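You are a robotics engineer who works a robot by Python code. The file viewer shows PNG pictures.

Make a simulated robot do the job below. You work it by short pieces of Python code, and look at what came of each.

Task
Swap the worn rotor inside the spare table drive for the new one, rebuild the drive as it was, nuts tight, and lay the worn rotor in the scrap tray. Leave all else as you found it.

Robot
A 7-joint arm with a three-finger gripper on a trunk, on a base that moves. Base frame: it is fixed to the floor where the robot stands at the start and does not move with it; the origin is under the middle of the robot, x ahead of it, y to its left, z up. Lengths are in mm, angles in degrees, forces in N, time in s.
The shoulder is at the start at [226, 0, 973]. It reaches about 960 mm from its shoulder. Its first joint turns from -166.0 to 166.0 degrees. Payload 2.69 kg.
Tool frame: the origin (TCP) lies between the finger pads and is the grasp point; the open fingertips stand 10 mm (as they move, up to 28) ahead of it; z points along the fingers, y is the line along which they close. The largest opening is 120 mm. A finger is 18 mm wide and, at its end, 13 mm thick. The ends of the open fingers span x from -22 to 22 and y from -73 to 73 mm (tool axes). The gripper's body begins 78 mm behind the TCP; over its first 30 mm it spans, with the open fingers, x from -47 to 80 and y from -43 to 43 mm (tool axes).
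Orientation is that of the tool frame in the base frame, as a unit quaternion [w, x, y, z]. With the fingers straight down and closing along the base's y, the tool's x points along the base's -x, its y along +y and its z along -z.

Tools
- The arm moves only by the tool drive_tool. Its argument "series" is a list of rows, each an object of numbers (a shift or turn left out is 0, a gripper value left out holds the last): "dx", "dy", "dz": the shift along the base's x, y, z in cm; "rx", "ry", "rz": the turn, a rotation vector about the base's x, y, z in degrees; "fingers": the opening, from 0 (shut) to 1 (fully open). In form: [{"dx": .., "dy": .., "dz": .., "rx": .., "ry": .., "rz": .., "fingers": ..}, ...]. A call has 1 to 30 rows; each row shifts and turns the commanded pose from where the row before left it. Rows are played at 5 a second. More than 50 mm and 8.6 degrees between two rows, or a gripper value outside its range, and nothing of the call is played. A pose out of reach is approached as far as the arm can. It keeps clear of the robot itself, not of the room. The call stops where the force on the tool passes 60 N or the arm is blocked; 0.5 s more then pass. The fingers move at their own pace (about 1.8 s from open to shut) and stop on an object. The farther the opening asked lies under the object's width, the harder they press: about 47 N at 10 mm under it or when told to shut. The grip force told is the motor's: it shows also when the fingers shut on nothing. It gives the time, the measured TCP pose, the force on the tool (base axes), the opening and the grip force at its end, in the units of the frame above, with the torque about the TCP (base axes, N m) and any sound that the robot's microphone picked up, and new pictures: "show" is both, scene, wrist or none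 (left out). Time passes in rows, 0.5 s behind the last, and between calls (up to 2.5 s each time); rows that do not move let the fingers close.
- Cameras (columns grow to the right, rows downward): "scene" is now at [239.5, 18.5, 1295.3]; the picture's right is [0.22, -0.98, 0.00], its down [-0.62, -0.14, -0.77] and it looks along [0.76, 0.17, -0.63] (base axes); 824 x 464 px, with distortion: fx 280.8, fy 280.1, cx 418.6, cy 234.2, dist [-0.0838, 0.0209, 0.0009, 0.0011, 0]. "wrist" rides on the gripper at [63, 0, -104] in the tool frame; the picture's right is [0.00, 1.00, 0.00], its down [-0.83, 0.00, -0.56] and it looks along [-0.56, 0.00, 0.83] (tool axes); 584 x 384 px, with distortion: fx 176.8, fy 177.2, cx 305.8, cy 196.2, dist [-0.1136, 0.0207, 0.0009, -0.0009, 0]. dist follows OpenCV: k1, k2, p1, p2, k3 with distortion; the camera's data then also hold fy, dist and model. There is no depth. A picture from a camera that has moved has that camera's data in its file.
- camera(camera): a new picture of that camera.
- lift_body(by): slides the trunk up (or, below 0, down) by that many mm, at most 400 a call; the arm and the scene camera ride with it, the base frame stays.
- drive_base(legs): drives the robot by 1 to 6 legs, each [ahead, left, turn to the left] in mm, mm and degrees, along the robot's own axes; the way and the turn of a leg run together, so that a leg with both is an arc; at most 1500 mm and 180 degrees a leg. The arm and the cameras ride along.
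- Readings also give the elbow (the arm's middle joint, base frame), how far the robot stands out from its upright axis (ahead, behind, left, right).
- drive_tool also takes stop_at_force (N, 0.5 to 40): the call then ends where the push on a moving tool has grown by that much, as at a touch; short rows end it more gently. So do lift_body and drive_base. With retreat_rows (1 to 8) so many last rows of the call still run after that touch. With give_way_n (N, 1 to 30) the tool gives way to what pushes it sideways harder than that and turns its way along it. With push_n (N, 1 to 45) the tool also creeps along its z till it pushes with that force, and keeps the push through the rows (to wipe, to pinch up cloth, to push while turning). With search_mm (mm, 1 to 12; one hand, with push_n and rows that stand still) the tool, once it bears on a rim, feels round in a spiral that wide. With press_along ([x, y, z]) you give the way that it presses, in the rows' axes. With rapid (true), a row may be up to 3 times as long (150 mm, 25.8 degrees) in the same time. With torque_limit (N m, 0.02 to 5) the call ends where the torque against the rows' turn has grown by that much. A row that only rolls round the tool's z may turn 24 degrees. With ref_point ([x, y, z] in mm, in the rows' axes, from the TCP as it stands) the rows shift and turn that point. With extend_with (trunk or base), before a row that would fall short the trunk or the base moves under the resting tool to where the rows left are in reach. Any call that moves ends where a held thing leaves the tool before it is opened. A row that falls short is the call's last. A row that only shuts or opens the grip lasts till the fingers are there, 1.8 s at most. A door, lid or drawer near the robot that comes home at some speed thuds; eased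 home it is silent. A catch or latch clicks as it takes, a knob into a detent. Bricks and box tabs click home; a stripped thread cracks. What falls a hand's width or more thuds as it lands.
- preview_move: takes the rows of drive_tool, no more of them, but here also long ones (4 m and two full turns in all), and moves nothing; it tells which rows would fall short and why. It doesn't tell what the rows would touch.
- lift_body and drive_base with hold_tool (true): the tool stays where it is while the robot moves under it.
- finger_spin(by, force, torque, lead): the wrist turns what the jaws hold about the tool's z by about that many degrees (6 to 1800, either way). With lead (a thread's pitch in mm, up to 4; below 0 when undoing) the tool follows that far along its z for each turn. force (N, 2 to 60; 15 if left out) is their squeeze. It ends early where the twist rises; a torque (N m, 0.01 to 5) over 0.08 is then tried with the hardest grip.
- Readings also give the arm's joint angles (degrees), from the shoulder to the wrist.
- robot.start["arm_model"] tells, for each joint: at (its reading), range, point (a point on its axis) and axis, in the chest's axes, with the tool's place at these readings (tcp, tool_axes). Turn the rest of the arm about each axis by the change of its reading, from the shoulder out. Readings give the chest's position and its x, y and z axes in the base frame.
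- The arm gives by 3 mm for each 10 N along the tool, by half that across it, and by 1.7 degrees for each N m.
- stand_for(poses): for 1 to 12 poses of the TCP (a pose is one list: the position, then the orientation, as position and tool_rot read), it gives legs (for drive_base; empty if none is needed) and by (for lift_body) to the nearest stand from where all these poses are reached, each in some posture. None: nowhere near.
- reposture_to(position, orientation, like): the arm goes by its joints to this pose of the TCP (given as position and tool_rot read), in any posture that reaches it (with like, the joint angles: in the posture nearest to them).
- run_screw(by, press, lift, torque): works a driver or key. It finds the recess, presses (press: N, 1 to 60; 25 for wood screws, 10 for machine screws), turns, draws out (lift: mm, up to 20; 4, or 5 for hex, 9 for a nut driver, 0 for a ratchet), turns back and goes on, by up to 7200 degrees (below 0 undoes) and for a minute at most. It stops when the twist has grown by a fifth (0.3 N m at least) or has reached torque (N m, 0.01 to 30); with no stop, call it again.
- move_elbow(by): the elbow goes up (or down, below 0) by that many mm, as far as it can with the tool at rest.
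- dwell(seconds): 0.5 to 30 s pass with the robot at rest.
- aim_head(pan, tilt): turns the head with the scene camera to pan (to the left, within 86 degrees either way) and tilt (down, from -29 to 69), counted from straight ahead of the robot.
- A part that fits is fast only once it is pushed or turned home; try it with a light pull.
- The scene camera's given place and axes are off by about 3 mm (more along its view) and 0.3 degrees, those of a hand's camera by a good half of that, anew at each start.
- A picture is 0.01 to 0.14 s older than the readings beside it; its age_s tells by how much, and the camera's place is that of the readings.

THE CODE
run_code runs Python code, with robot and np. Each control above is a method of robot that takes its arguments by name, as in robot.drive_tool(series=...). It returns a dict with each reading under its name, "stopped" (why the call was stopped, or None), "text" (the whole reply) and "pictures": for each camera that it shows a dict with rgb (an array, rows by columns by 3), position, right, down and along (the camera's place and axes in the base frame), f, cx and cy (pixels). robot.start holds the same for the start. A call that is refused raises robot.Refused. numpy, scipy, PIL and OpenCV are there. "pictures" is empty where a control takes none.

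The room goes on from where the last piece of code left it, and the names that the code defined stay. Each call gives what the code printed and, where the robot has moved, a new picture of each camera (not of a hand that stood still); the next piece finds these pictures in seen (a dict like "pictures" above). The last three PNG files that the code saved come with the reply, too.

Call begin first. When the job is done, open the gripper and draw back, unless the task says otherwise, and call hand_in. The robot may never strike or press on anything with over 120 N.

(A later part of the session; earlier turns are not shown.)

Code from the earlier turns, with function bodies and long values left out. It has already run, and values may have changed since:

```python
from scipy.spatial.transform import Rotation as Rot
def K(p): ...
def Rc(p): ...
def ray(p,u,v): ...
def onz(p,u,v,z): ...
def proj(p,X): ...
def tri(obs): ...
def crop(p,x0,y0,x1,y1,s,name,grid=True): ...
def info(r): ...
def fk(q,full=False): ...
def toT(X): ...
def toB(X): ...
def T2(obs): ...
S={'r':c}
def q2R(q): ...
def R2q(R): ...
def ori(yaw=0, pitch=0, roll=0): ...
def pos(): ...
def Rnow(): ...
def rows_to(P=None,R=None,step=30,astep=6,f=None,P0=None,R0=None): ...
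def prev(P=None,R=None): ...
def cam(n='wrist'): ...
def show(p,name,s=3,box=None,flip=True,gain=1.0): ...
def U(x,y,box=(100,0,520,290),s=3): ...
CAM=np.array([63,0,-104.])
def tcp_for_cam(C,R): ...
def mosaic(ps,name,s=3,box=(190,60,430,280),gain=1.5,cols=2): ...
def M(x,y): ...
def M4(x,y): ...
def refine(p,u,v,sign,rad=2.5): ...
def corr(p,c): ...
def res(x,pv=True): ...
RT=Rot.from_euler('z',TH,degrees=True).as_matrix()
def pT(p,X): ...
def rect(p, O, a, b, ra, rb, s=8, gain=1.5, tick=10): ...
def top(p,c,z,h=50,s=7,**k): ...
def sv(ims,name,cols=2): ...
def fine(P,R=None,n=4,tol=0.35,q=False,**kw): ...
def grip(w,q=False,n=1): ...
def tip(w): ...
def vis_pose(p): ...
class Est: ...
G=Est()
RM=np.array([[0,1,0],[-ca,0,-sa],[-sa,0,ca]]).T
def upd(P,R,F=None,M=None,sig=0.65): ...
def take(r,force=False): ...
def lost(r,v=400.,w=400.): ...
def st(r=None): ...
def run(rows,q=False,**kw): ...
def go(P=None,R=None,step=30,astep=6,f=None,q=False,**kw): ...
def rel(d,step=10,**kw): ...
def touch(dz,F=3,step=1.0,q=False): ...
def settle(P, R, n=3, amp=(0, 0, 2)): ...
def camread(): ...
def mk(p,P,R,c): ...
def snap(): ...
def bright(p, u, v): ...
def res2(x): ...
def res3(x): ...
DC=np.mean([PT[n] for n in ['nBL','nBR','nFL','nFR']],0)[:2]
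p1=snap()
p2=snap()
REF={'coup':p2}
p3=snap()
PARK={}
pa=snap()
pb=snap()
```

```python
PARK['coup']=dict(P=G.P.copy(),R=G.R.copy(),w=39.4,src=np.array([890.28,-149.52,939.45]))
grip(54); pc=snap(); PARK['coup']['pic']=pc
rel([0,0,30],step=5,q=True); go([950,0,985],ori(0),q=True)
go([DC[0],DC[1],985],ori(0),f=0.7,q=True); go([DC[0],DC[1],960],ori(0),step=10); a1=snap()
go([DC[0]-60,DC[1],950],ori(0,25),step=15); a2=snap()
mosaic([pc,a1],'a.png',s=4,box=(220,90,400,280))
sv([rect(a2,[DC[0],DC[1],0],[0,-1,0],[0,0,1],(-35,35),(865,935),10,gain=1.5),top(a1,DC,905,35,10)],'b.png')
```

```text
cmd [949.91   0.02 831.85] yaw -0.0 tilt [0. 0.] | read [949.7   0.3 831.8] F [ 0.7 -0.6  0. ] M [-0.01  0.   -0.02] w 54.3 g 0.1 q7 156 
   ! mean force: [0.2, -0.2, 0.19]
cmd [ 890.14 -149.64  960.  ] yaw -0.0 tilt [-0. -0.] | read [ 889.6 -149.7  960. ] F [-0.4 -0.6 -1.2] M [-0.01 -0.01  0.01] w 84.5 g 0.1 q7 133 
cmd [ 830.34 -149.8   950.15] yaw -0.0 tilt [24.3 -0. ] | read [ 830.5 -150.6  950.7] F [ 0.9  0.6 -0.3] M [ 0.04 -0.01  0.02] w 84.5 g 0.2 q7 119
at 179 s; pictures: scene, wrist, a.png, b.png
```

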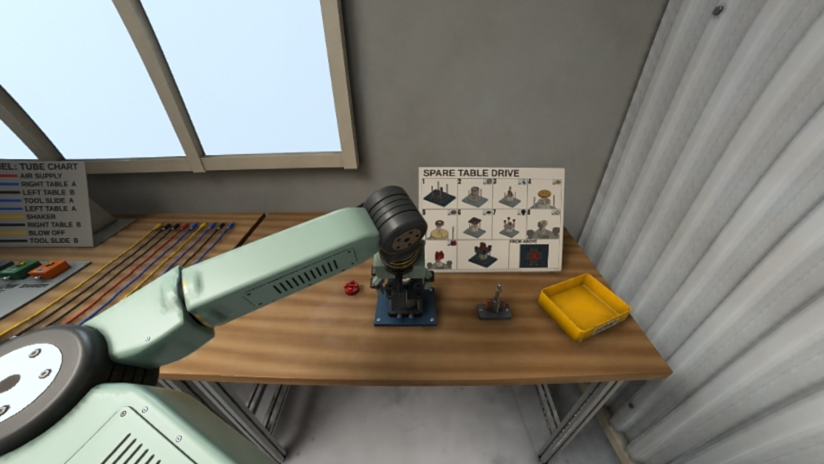

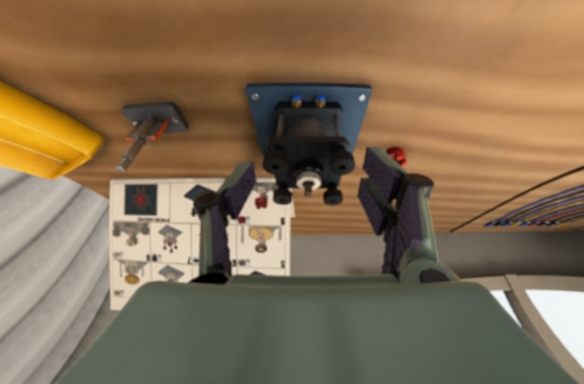

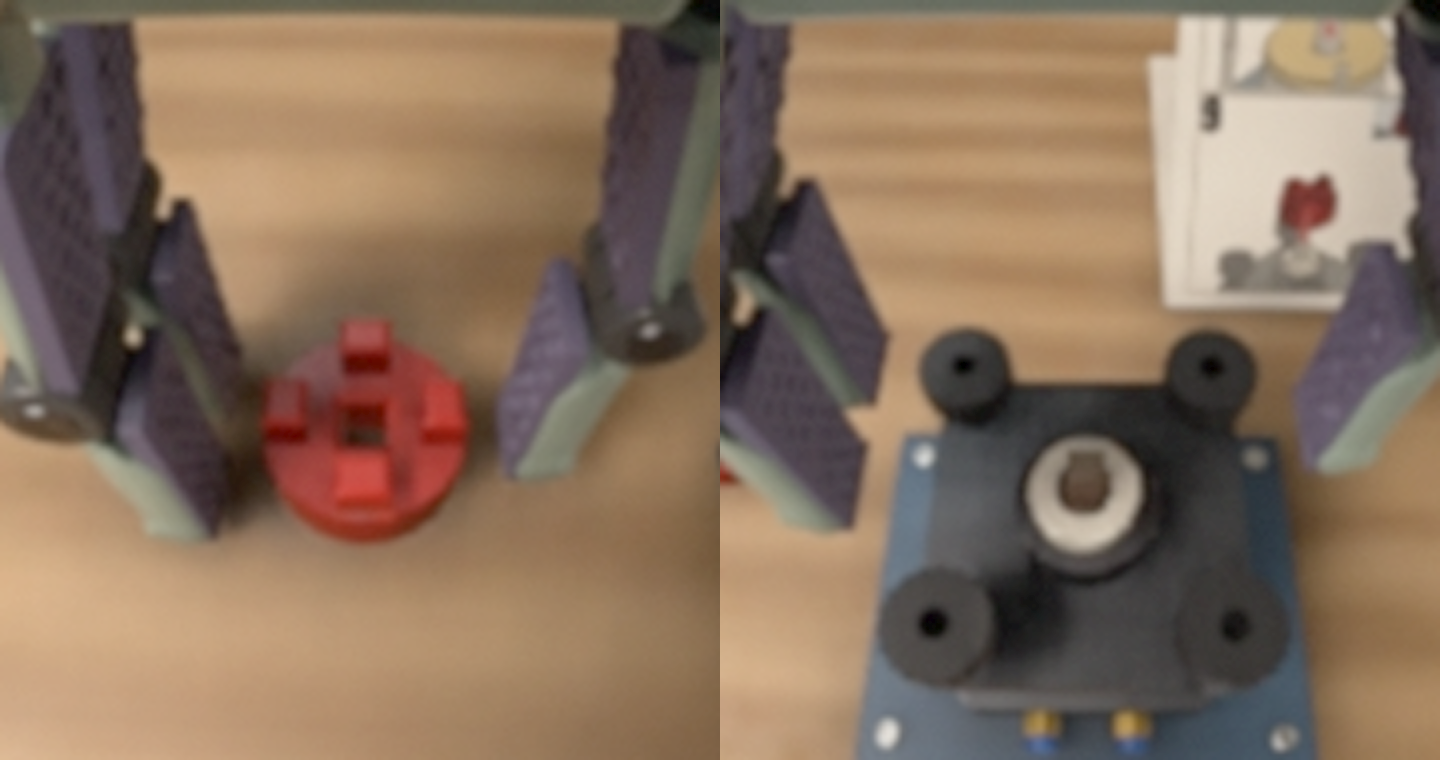

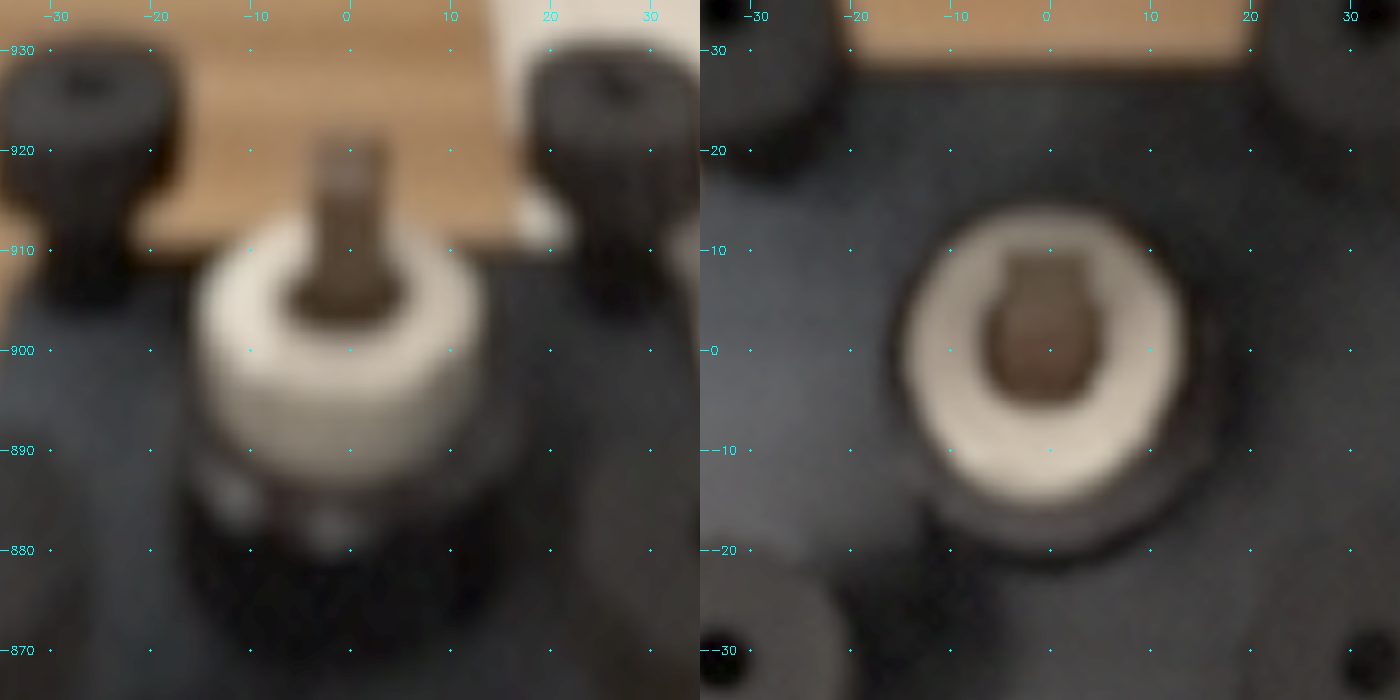

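```python
go([DC[0]-30,DC[1],975],ori(0,10),q=True)
go([DC[0],DC[1],965],ori(45),f=36/120,q=True)
settle([DC[0],DC[1],955],ori(45),2)
go([DC[0],DC[1],926.5],ori(45),step=2,stop_at_force=4)
p1=snap()
grip(21,n=3)
p2=snap(); REF['spacer']=p2
mosaic([p1,p2],'a.png',s=4,box=(220,90,400,280))
```

```text
cmd [ 890.38 -149.49  926.47] yaw 45.0 tilt [0. 0.] | read [ 891.2 -148.2  926.2] F [ 0.2  0.1 -0.4] M [ 0.04 -0.03  0.04] w 35.4 g 0.0 q7 88 
cmd [ 890.54 -149.36  926.55] yaw 45.1 tilt [ 0. -0.] | read [ 891.1 -148.4  926.5] F [-0.5 -0.4  1. ] M [ 0.01 -0.02  0.02] w 25.3 g 17.8 q7 88 
   ! mean force: [0.01, -0.3, 0.77]
at 189 s; pictures: scene, wrist, a.png
```

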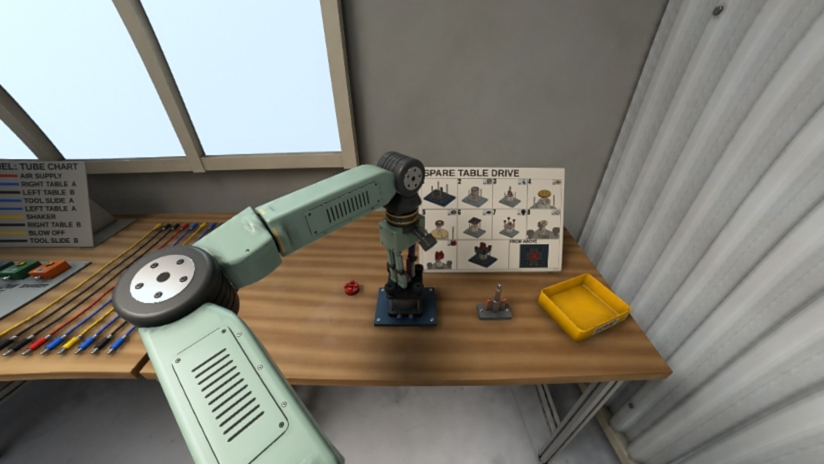

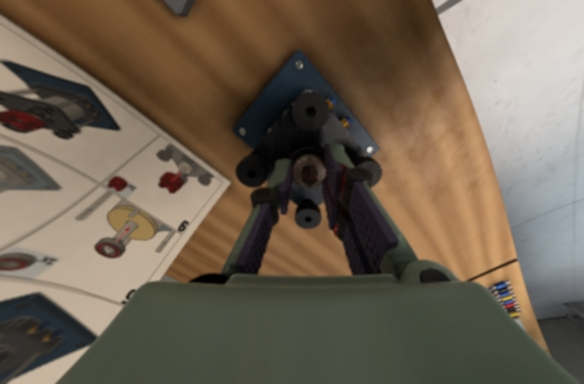

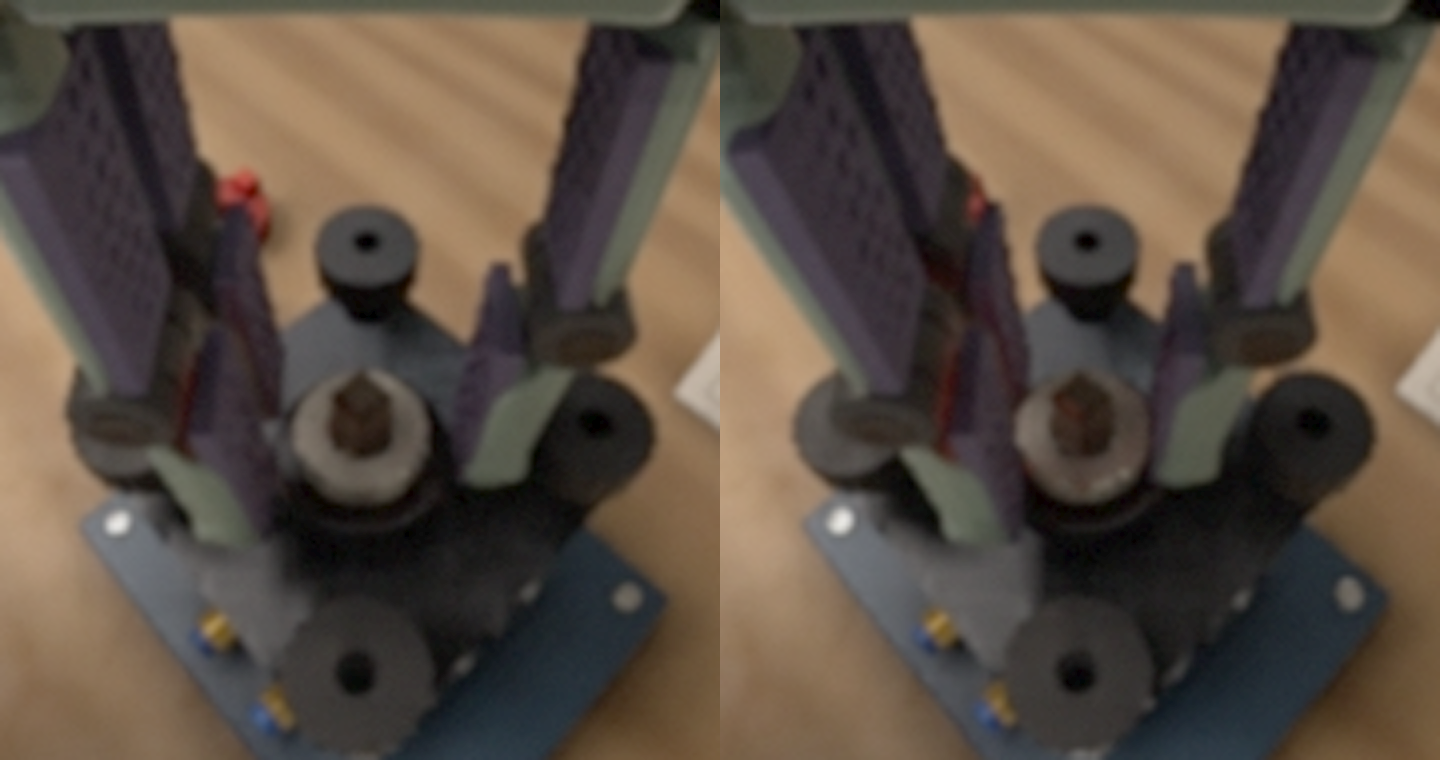

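```python
def take(r,force=False):
    S['r']=r; P=toT(r['position'])
    if force or G.last is None or np.linalg.norm(G.P-G.lastP)>0.7 or Rot.from_matrix(G.R@G.lastR.T).magnitude()>0.01:
        upd(P,q2R(r['tool_rot']),toT(r['contact_force']),toT(r['wrist_torque'])); G.fresh=True
        G.lastP=G.P.copy(); G.lastR=G.R.copy()
    G.last=P
def camread():
    p=robot.camera(camera='wrist')['pictures']['wrist']
    if G.fresh:
        R=Rc(p)@RM.T; P=toT(np.array(p['position'])-G.R@CAM)
        F=toT(S['r']['contact_force']); R0=G.R.copy(); W0=G.W
        upd(P,R,F,toT(S['r']['wrist_torque']),sig=0.75); G.R=R0; G.W=W0   # position only
        G.lastP=G.P.copy(); G.fresh=False
    return p
G.lastP=G.P.copy(); G.lastR=G.R.copy(); G.fresh=False
src=G.P.copy()
rel([0,0,4],step=1,stop_at_force=8)
rel([0,0,26],step=2,stop_at_force=8)
p3=snap(); mosaic([p2,p3],'a.png',s=4,box=(220,90,400,280))
```

```text
cmd [ 890.57 -149.34  930.56] yaw 45.1 tilt [-0. -0.] | read [ 890.4 -149.3  929.8] F [0.5 2.  0.2] M [ 0.01 -0.01 -0.01] w 25.3 g 18.0 q7 88 
cmd [ 890.55 -149.32  956.6 ] yaw 45.1 tilt [-0.1 -0. ] | read [ 890.2 -149.   957.1] F [ 0.8 -0.3 -0.3] M [-0.   -0.01  0.  ] w 25.3 g 17.3 q7 89
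at 193 s; pictures: scene, wrist, a.png
```

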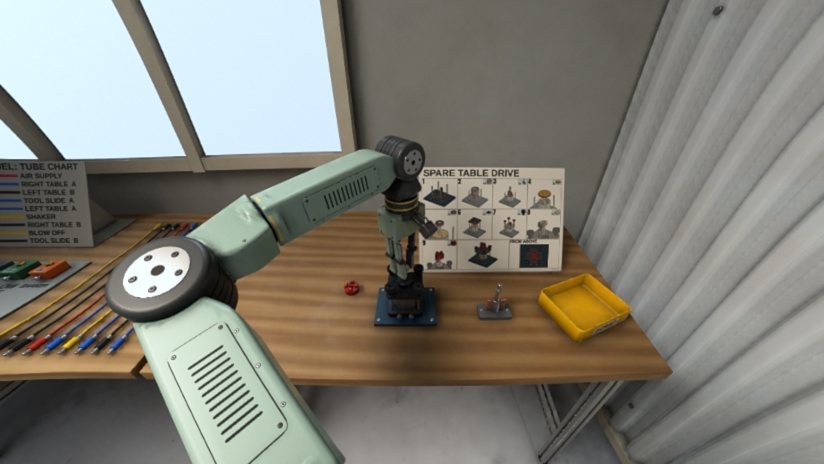

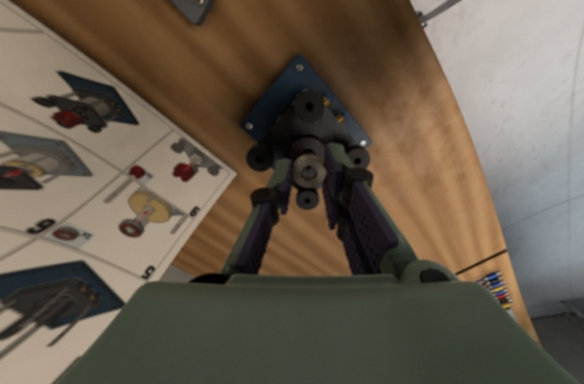

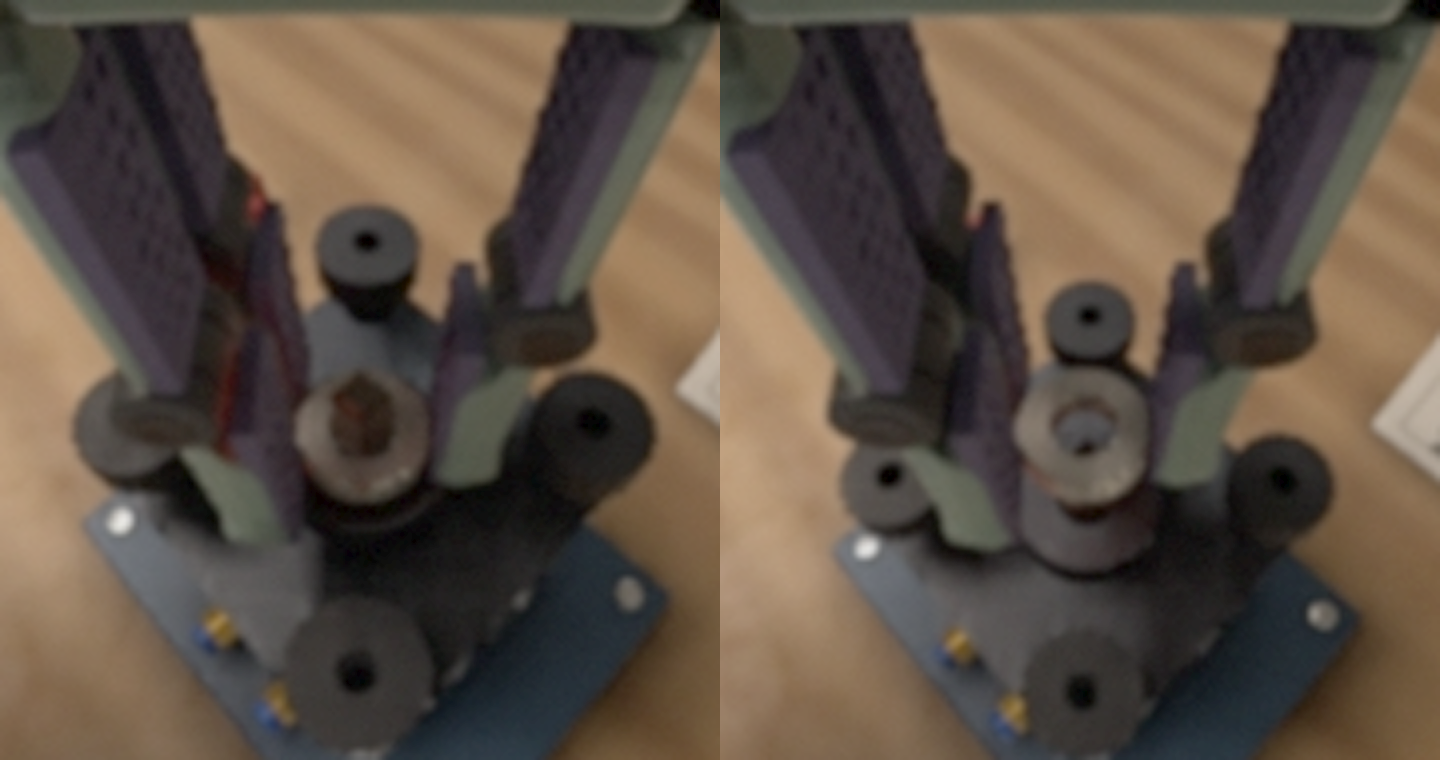

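```python
def park(name,xy,R,zexp,wopen,src,zsafe=985,F=3):
    go([G.P[0],G.P[1],zsafe],G.R,step=15,q=True)
    go([xy[0],xy[1],zsafe],R,q=True)
    go([xy[0],xy[1],zexp+18],R,step=20,q=True)
    settle([xy[0],xy[1],zexp+8],R,2)
    pa=snap()
    r=touch(-13,F,0.8)
    if not r['stopped']:
        print('no touch'); return
    pb=snap()
    PARK[name]=dict(P=G.P.copy(),R=G.R.copy(),w=S['r']['grip_width'],src=np.array(src),held=pb)
    grip(wopen); pc=snap(); PARK[name]['pic']=pc
    rel([0,0,30],step=4,q=True); pd=snap(); PARK[name]['above']=pd
    mosaic([pa,pb,pc,pd],'a.png',s=4,box=(220,100,400,240))
park('spacer',(870,0),ori(45),830,40,src)
```

```text
cmd [869.89  -0.01 827.1 ] yaw 45.0 tilt [ 0. -0.] | read [869.2  -0.1 827.1] F [ 0.2 -0.9 -0.2] M [0.   0.01 0.01] w 25.3 g 18.5 q7 105 STOP
   ! stopped in row 15: the force on the tool changed by as much as was asked
cmd [869.94  -0.04 828.21] yaw 45.0 tilt [ 0. -0.] | read [869.2  -0.1 827.1] F [ 0.8 -0.4 -0.4] M [-0.04  0.01 -0.05] w 39.7 g 0.0 q7 105 
   ! mean force: [0.02, 0.06, -0.09]
at 206 s; pictures: scene, wrist, a.png
```

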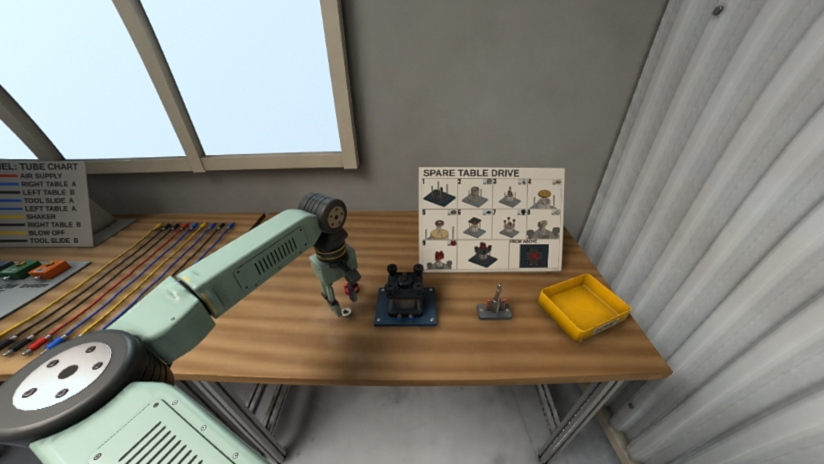

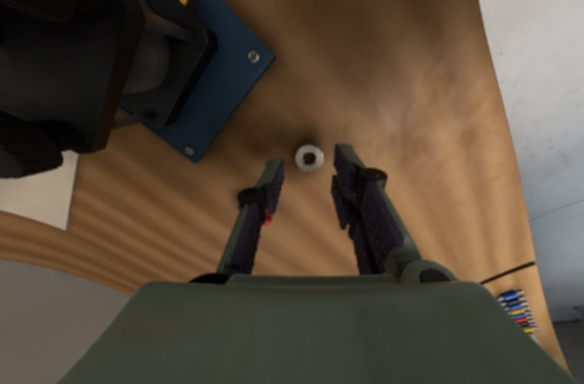

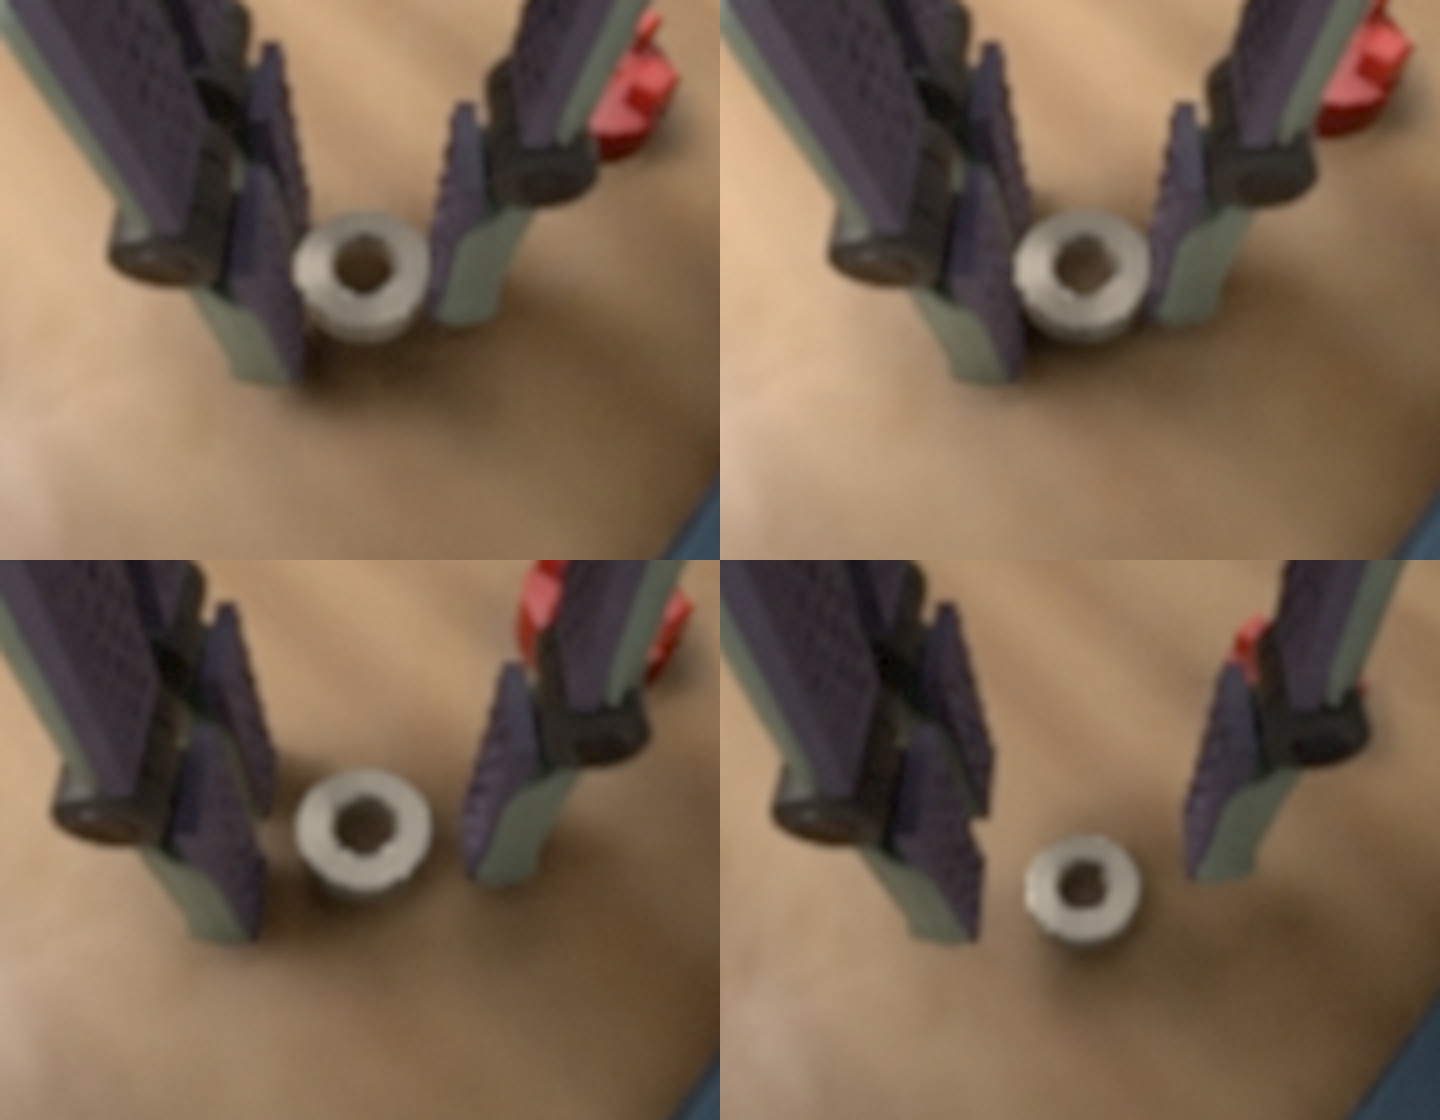

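```python
NUT={n:np.array(DC)+Rot.from_euler('z',-0.2,degrees=True).apply([sx*31.95,sy*31.95,0])[:2] for n,sx,sy in [('FL',-1,1),('FR',-1,-1),('BL',1,1),('BR',1,-1)]}
print(NUT)
go([870,0,985],ori(45),q=True)
n=NUT['FL']
go([n[0],n[1],985],ori(45),f=34/120,q=True)
settle([n[0],n[1],948],ori(45),2)
go([n[0],n[1],928.2],ori(45),step=2,stop_at_force=4)
p1=snap()
grip(12,n=3)
p2=snap(); REF['nut']=p2
mosaic([p1,p2],'a.png',s=4,box=(220,90,400,280))
```

```text
{'FL': array([ 858.47, -117.55]), 'FR': array([ 858.25, -181.45]), 'BL': array([ 922.37, -117.77]), 'BR': array([ 922.15, -181.67])}
cmd [ 858.41 -117.6   928.18] yaw 45.0 tilt [-0. -0.] | read [ 857.8 -118.1  928. ] F [-0.3 -0.4  0.5] M [ 0.    0.03 -0.02] w 33.6 g 0.0 q7 89 
cmd [ 858.38 -117.57  928.25] yaw 45.0 tilt [-0. -0.] | read [ 857.8 -118.2  927.7] F [ 0.5 -0.9 -0.2] M [ 0.05  0.01 -0.05] w 24.0 g 47.3 q7 89 
   ! mean force: [0.63, -0.1, 0.17]
at 216 s; pictures: scene, wrist, a.png
```

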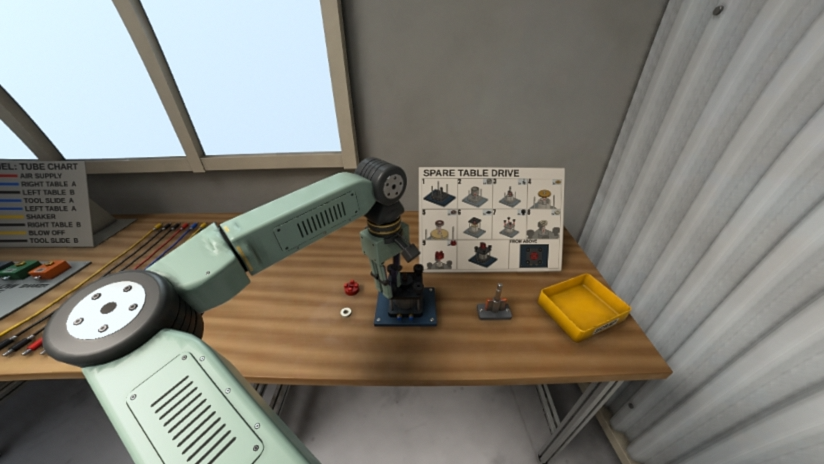

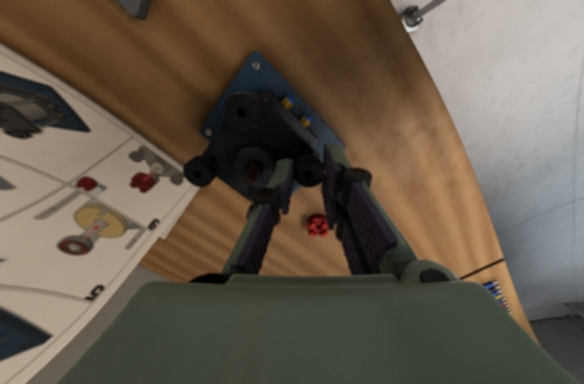

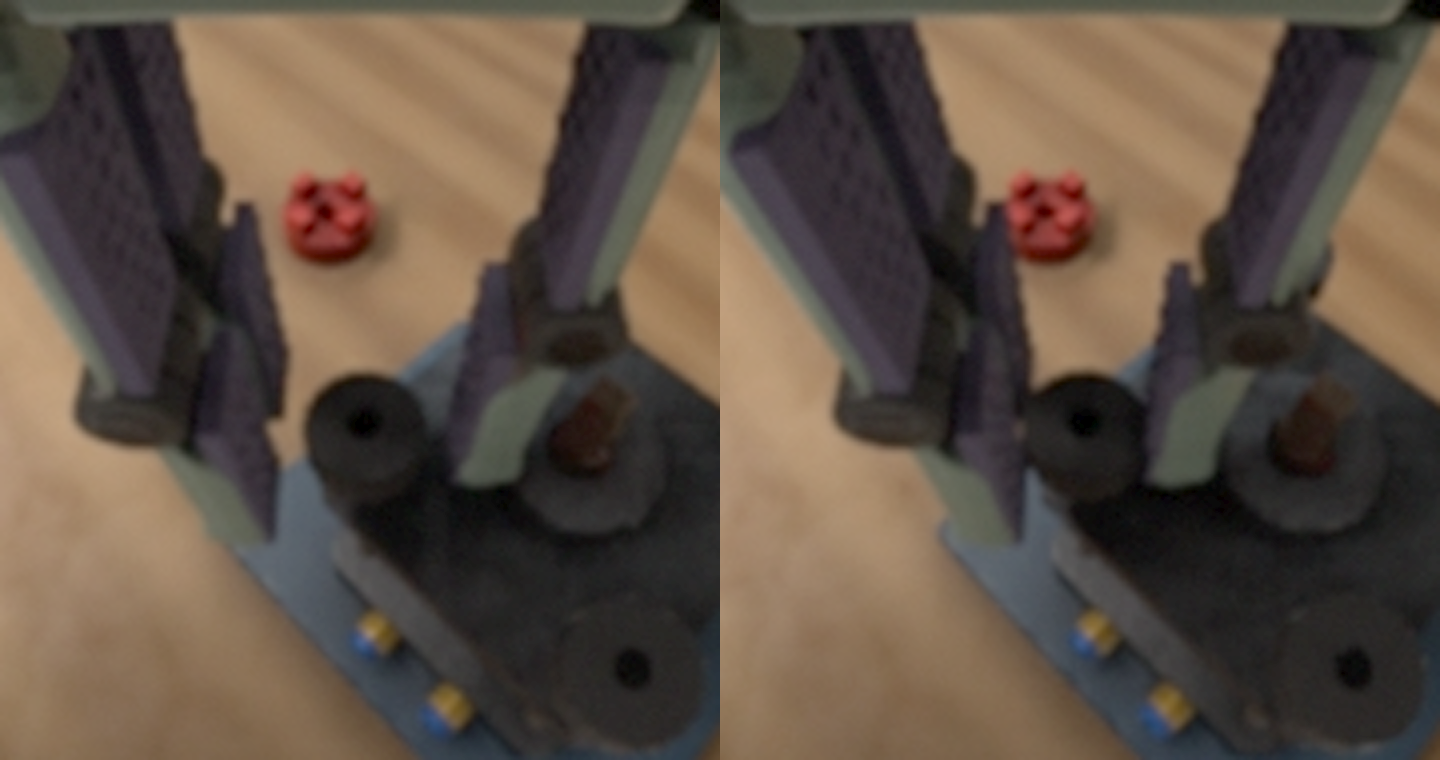

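```python
def mz(r): return toT(r['wrist_torque'])[2]
tot=0
for a in [0.5,0.5,1,1,1,2,2,2,3,3,4,5,5,10,10,20]:
    n_=int(np.ceil(a/5)); r=run([{'rz':a/n_}]*n_,q=True); tot+=a
    print(tot,'Mz %.2f'%mz(r),'F',np.round(toT(r['contact_force']),1),r['grip_width'], r['stopped'] or '', [l for l in r['text'].split('\n') if 'sound' in l or 'heard' in l])
    if abs(mz(r))>1.2: break
```

```text
0.5 Mz -0.11 F [ 0.8 -0.2 -0.1] 24.0  []
1.0 Mz -0.12 F [ 0.4  0.4 -0.2] 24.0  []
2.0 Mz -0.06 F [ 0.4  0.2 -0.2] 24.0  []
3.0 Mz -0.09 F [ 0.1 -0.  -0.2] 24.0  []
4.0 Mz -0.09 F [ 0.1 -0.2  0.2] 24.0  []
6.0 Mz -0.14 F [-0.5 -0.2  0. ] 24.0  []
8.0 Mz -0.09 F [-0.7  0.4 -0.4] 24.0  []
10.0 Mz -0.10 F [-0.4  0.5 -1.1] 24.0  []
13.0 Mz -0.06 F [ 0.6 -0.  -0.4] 24.0  []
16.0 Mz -0.10 F [ 0.6 -0.7  1.1] 24.0  []
20.0 Mz -0.10 F [ 0.5 -0.4  0.6] 24.0  []
25.0 Mz -0.08 F [-0.1  0.2  1.4] 24.0  []
30.0 Mz -0.09 F [-0.7  0.4  1.3] 24.0  []
40.0 Mz -0.07 F [ 0.2  0.2 -0.7] 24.0  []
50.0 Mz -0.07 F [ 0.7 -0.3  0.1] 24.0  []
70.0 Mz -0.02 F [-0.9  0.8  0.2] 24.0  []
at 224 s; pictures: scene, wrist
```

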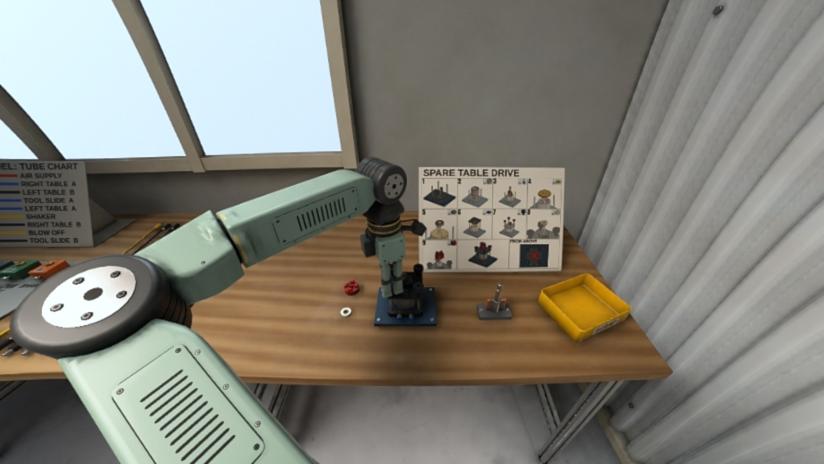

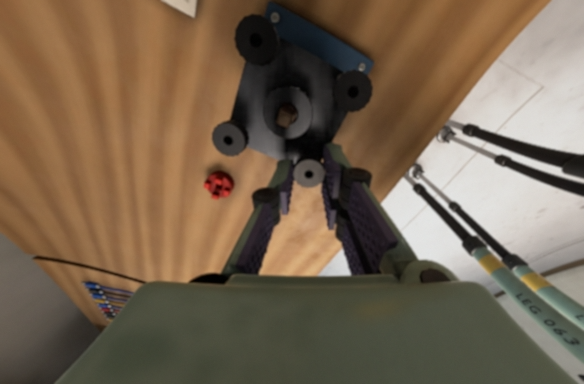

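```python
r=robot.finger_spin(by=-720,lead=-1.0); print(r['text'])
```

```text
time: 268.8
position: [840.8, 209.5, 931.1]
tool_rot: [0.0, 0.375, 0.927, -0.003]
contact_force: [0.0, -0.5, 0.1]
mean force: [-0.22, -0.08, 0.02]
wrist_torque: [-0.01, -0.03, 0.0]
grip_width: 36.7
grasp_force: 0.0
joint angles: [-64.5, 112.3, 86.1, 106.8, 67.3, 87.1, -156.9]
elbow: [491.4, 306.9, 1169.1]
trunk travel left (down, up): [-609.0, 4.0]
robot x, y, heading: [222.0, -103.0, 21.6]
stands out: [740.0, 306.0, 362.0, 306.0]
chest position: [341.5, -56.8, 1031.9]
chest axes: [[0.9301, 0.3674, 0.0], [-0.3674, 0.9301, 0.0], [0.0, 0.0, 1.0]]
head pan, tilt: [0.0, 34.9]
fingers rolled: -720.0
strokes: 5
at 269 s; pictures: scene, wrist
```

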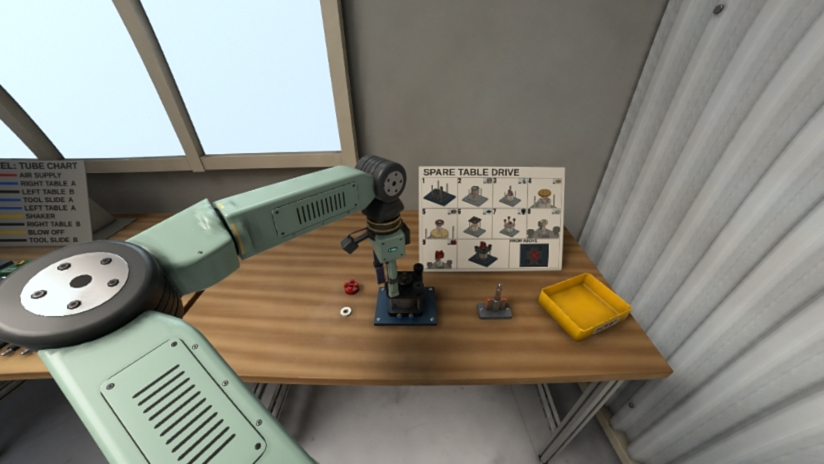

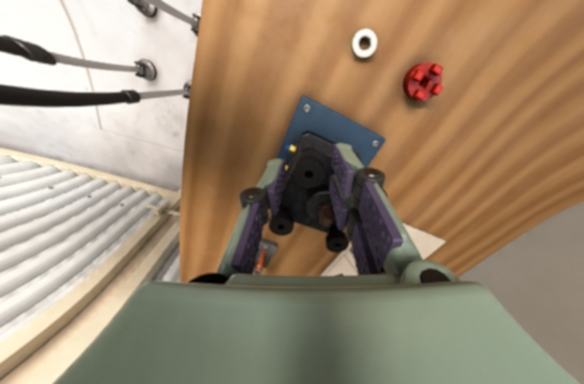

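```python
import time
def after_spin(r):
    G.V=G.V+np.diag([0.3,0.3,100]); G.W+=1e4; take(r,True); st(r)
after_spin(r)
def nutz(p,n):
    # height of a nut's top, taking its hole to lie on the rod's axis
    u,v=pT(p,[n[0],n[1],p['P'][2]-19])[0]; u,v=refine(p,u,v,-1,3.0); u,v=refine(p,u,v,-1,3.0)
    zs=np.arange(890,950,.1); e=np.linalg.norm(pT(p,[[n[0],n[1],z] for z in zs])-[u,v],axis=1); return zs[e.argmin()],e.min()
print(nutz(REF['nut'],NUT['FL']),nutz(snap(),NUT['FL']))
t=time.time()
r=robot.finger_spin(by=-1800,lead=-1.0); after_spin(r); print(time.time()-t)
print(nutz(snap(),NUT['FL']))
```

```text
cmd [ 858.24 -117.58  931.09] yaw -65.8 tilt [-0.2 -0.2] | read [ 858.5 -117.3  931.1] F [-0.2 -0.5  0.1] M [-0.02 -0.02  0.  ] w 36.7 g 0.0 q7 -157 
   ! mean force: [-0.22, -0.08, 0.02]
   ! fingers rolled: -720.0
   ! strokes: 5
(np.float64(908.7000000000043), np.float64(0.4518904792725275)) (np.float64(911.0000000000048), np.float64(0.03582142997122169))
cmd [ 857.83 -117.81  937.37] yaw -65.5 tilt [ 1.  -0.1] | read [ 857.6 -118.1  937.4] F [-0.2  0.2 -0.1] M [-0.01 -0.01  0.  ] w 23.9 g 46.3 q7 -160 STOP
   ! fingers rolled: -720.0
   ! strokes: 5
   ! stopped: it has come off its thread and is still held
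29.944108963012695
(np.float64(917.9000000000063), np.float64(0.3634809563663415))
at 320 s; pictures: scene, wrist
```

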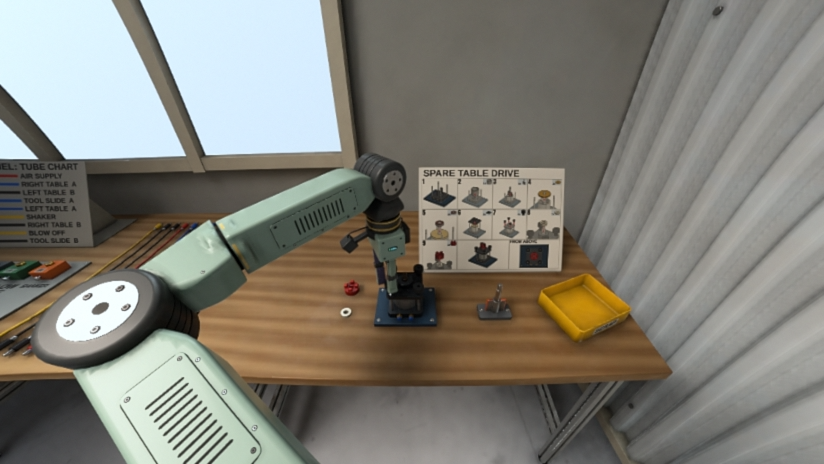

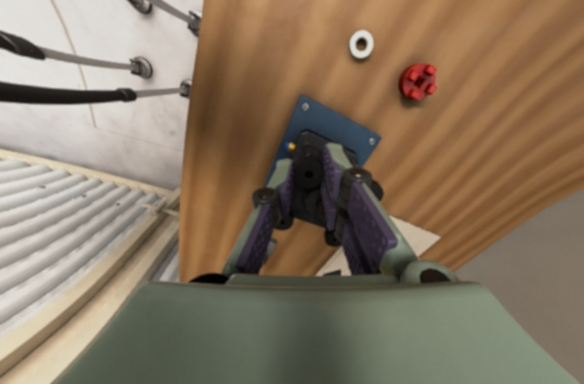

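```python
def yawnow():
    Rt=RT.T@G.R; y=np.degrees(np.arctan2(-Rt[0,1],Rt[1,1])); ap=138-S['r']['joint angles'][6]
    return y+360*np.round((ap-y)/360)
def turn_to(yaw,P=None):
    P=G.P.copy() if P is None else np.array(P,float)
    y0=yawnow(); n=int(np.ceil(abs(yaw-y0)/120)) or 1; P0=G.P.copy()
    for i in range(1,n+1): go(P0+(P-P0)*i/n,ori(y0+(yaw-y0)*i/n),astep=8,q=True)
rel([0,0,10],step=1.5,stop_at_force=6)
rel([0,0,25],step=4,stop_at_force=6)
turn_to(45,[G.P[0],G.P[1],985]); st()
NPARK={'FL':(780,-60),'FR':(770,-240),'BL':(780,10),'BR':(770,-310)}
park('nFL',NPARK['FL'],ori(45),842,38,[*NUT['FL'],928.2],F=2.5)
```

```text
cmd [ 857.83 -117.63  947.52] yaw -65.5 tilt [ 0.9 -0.2] | read [ 857.6 -118.   947.3] F [0.1 1.  0.1] M [-0.01 -0.04 -0.01] w 23.9 g 46.7 q7 -160 
cmd [ 858.19 -117.49  972.49] yaw -65.5 tilt [ 0.9 -0.2] | read [ 859.5 -117.   972.4] F [ 0.3 -0.4 -0.7] M [ 0.01 -0.    0.01] w 23.9 g 46.6 q7 -159 
cmd [ 858.01 -117.61  985.43] yaw 45.0 tilt [ 0.1 -0.1] | read [ 857.4 -118.   986.8] F [ 0.3 -0.2  0.7] M [ 0.03 -0.02  0.  ] w 23.9 g 46.6 q7 89 
cmd [779.9  -59.99 844.5 ] yaw 45.0 tilt [-0.  0.] | read [779.3 -59.9 844.5] F [-0.8  0.6  0. ] M [0.   0.   0.02] w 23.9 g 46.4 q7 91 STOP
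   ! stopped in row 10: the force on the tool changed by as much as was asked
cmd [779.93 -59.99 844.98] yaw 45.0 tilt [-0.  0.] | read [779.  -60.5 844. ] F [0.  1.2 0.4] M [ 0.03 -0.   -0.04] w 37.7 g 0.0 q7 91 
   ! mean force: [-0.1, -0.05, 0.08]
at 343 s; pictures: scene, wrist, a.png
```

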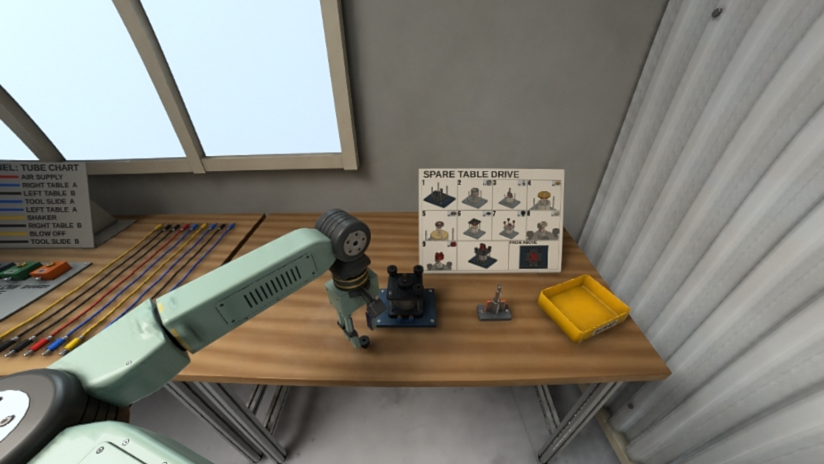

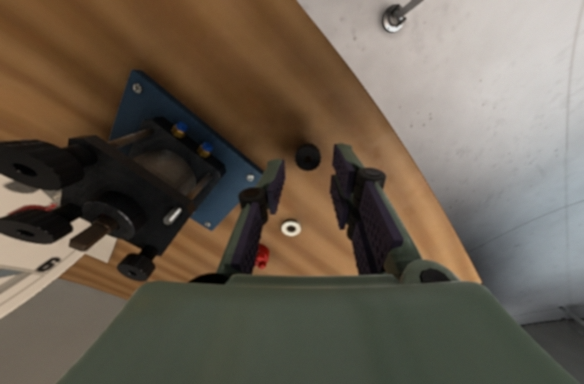

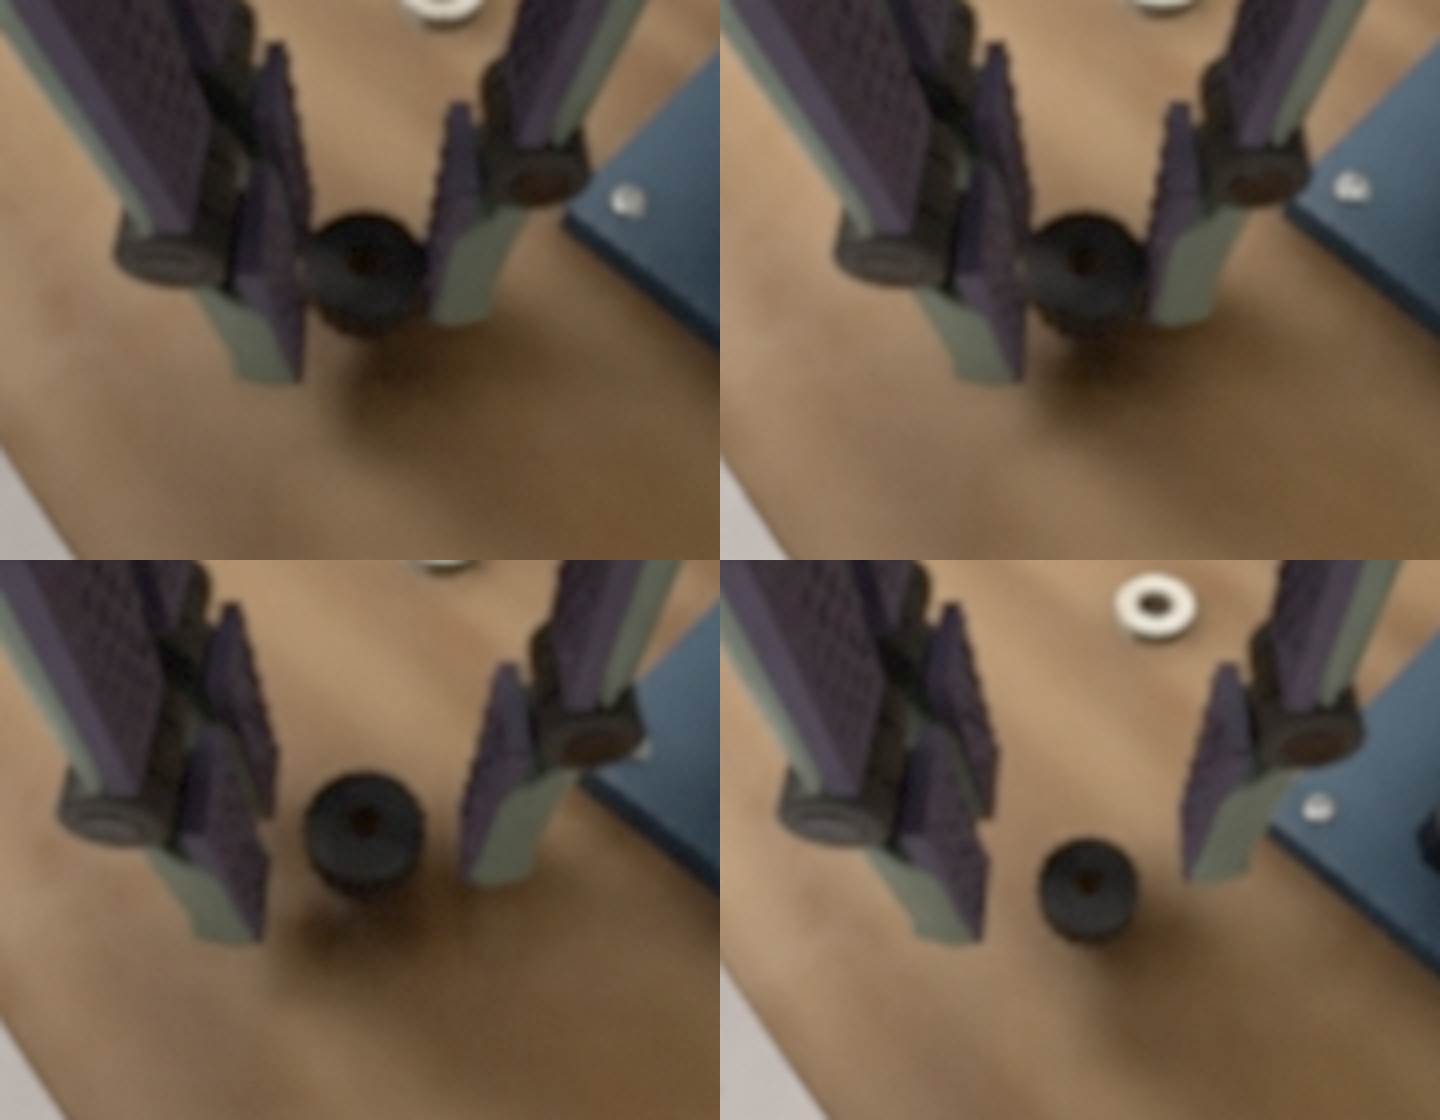

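```python
def undo_nut(k):
    n=NUT[k]
    go([G.P[0],G.P[1],985],G.R,q=True)
    go([n[0],n[1],985],ori(45),f=34/120,q=True)
    settle([n[0],n[1],948],ori(45),2)
    r=go([n[0],n[1],928.0],ori(45),step=2,stop_at_force=4)
    if r['stopped']: return False
    print('nut top',nutz(snap(),n))
    grip(12,n=3)
    out=[];tot=0
    for a in [1,1,2,3,3,5,5,10,10,10,10,10,10]:
        n_=int(np.ceil(a/5)); r=run([{'rz':a/n_}]*n_,q=True); tot+=a; out.append((tot,round(float(mz(r)),2)))
        if abs(mz(r))>0.8: print(out); return False
    print(out)
    r=robot.finger_spin(by=-1800,lead=-1.0); after_spin(r)
    if 'come off' not in r['text']: return False
    r=rel([0,0,10],step=1.5,stop_at_force=6)
    if r['stopped']: return False
    rel([0,0,25],step=4,stop_at_force=6,q=True)
    turn_to(45,[G.P[0],G.P[1],985]); return True
if undo_nut('BR'): park('nBR',NPARK['BR'],ori(45),843,38,[*NUT['BR'],928.0],F=2.5)
```

```text
cmd [ 922.18 -181.62  927.95] yaw 45.0 tilt [-0. -0.] | read [ 922.5 -181.2  927.5] F [ 0.1  0.1 -0.5] M [-0.02  0.04  0.01] w 33.6 g 0.1 q7 88 
nut top (np.float64(910.0000000000045), np.float64(0.6568297601558174))
cmd [ 922.21 -181.54  927.87] yaw 45.0 tilt [-0. -0.] | read [ 922.4 -182.2  927.5] F [ 3.3 -0.7  0.9] M [-0.02 -0.03 -0.03] w 24.1 g 46.7 q7 88 
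   ! mean force: [2.27, -0.24, 0.44]
[(1, -0.06), (2, -0.08), (4, -0.06), (7, -0.09), (10, -0.12), (15, -0.07), (20, -0.06), (30, -0.05), (40, -0.04), (50, -0.04), (60, -0.02), (70, -0.01), (80, -0.01)]
cmd [ 921.51 -181.53  935.57] yaw -74.5 tilt [0.9 0.5] | read [ 920.7 -181.5  935.6] F [-0.1  0.9 -0.4] M [-0.02 -0.    0.01] w 36.1 g 0.1 q7 -146 
   ! mean force: [-0.27, -0.05, -0.11]
   ! fingers rolled: -880.0
   ! strokes: 6
at 429 s; pictures: scene, wrist
```

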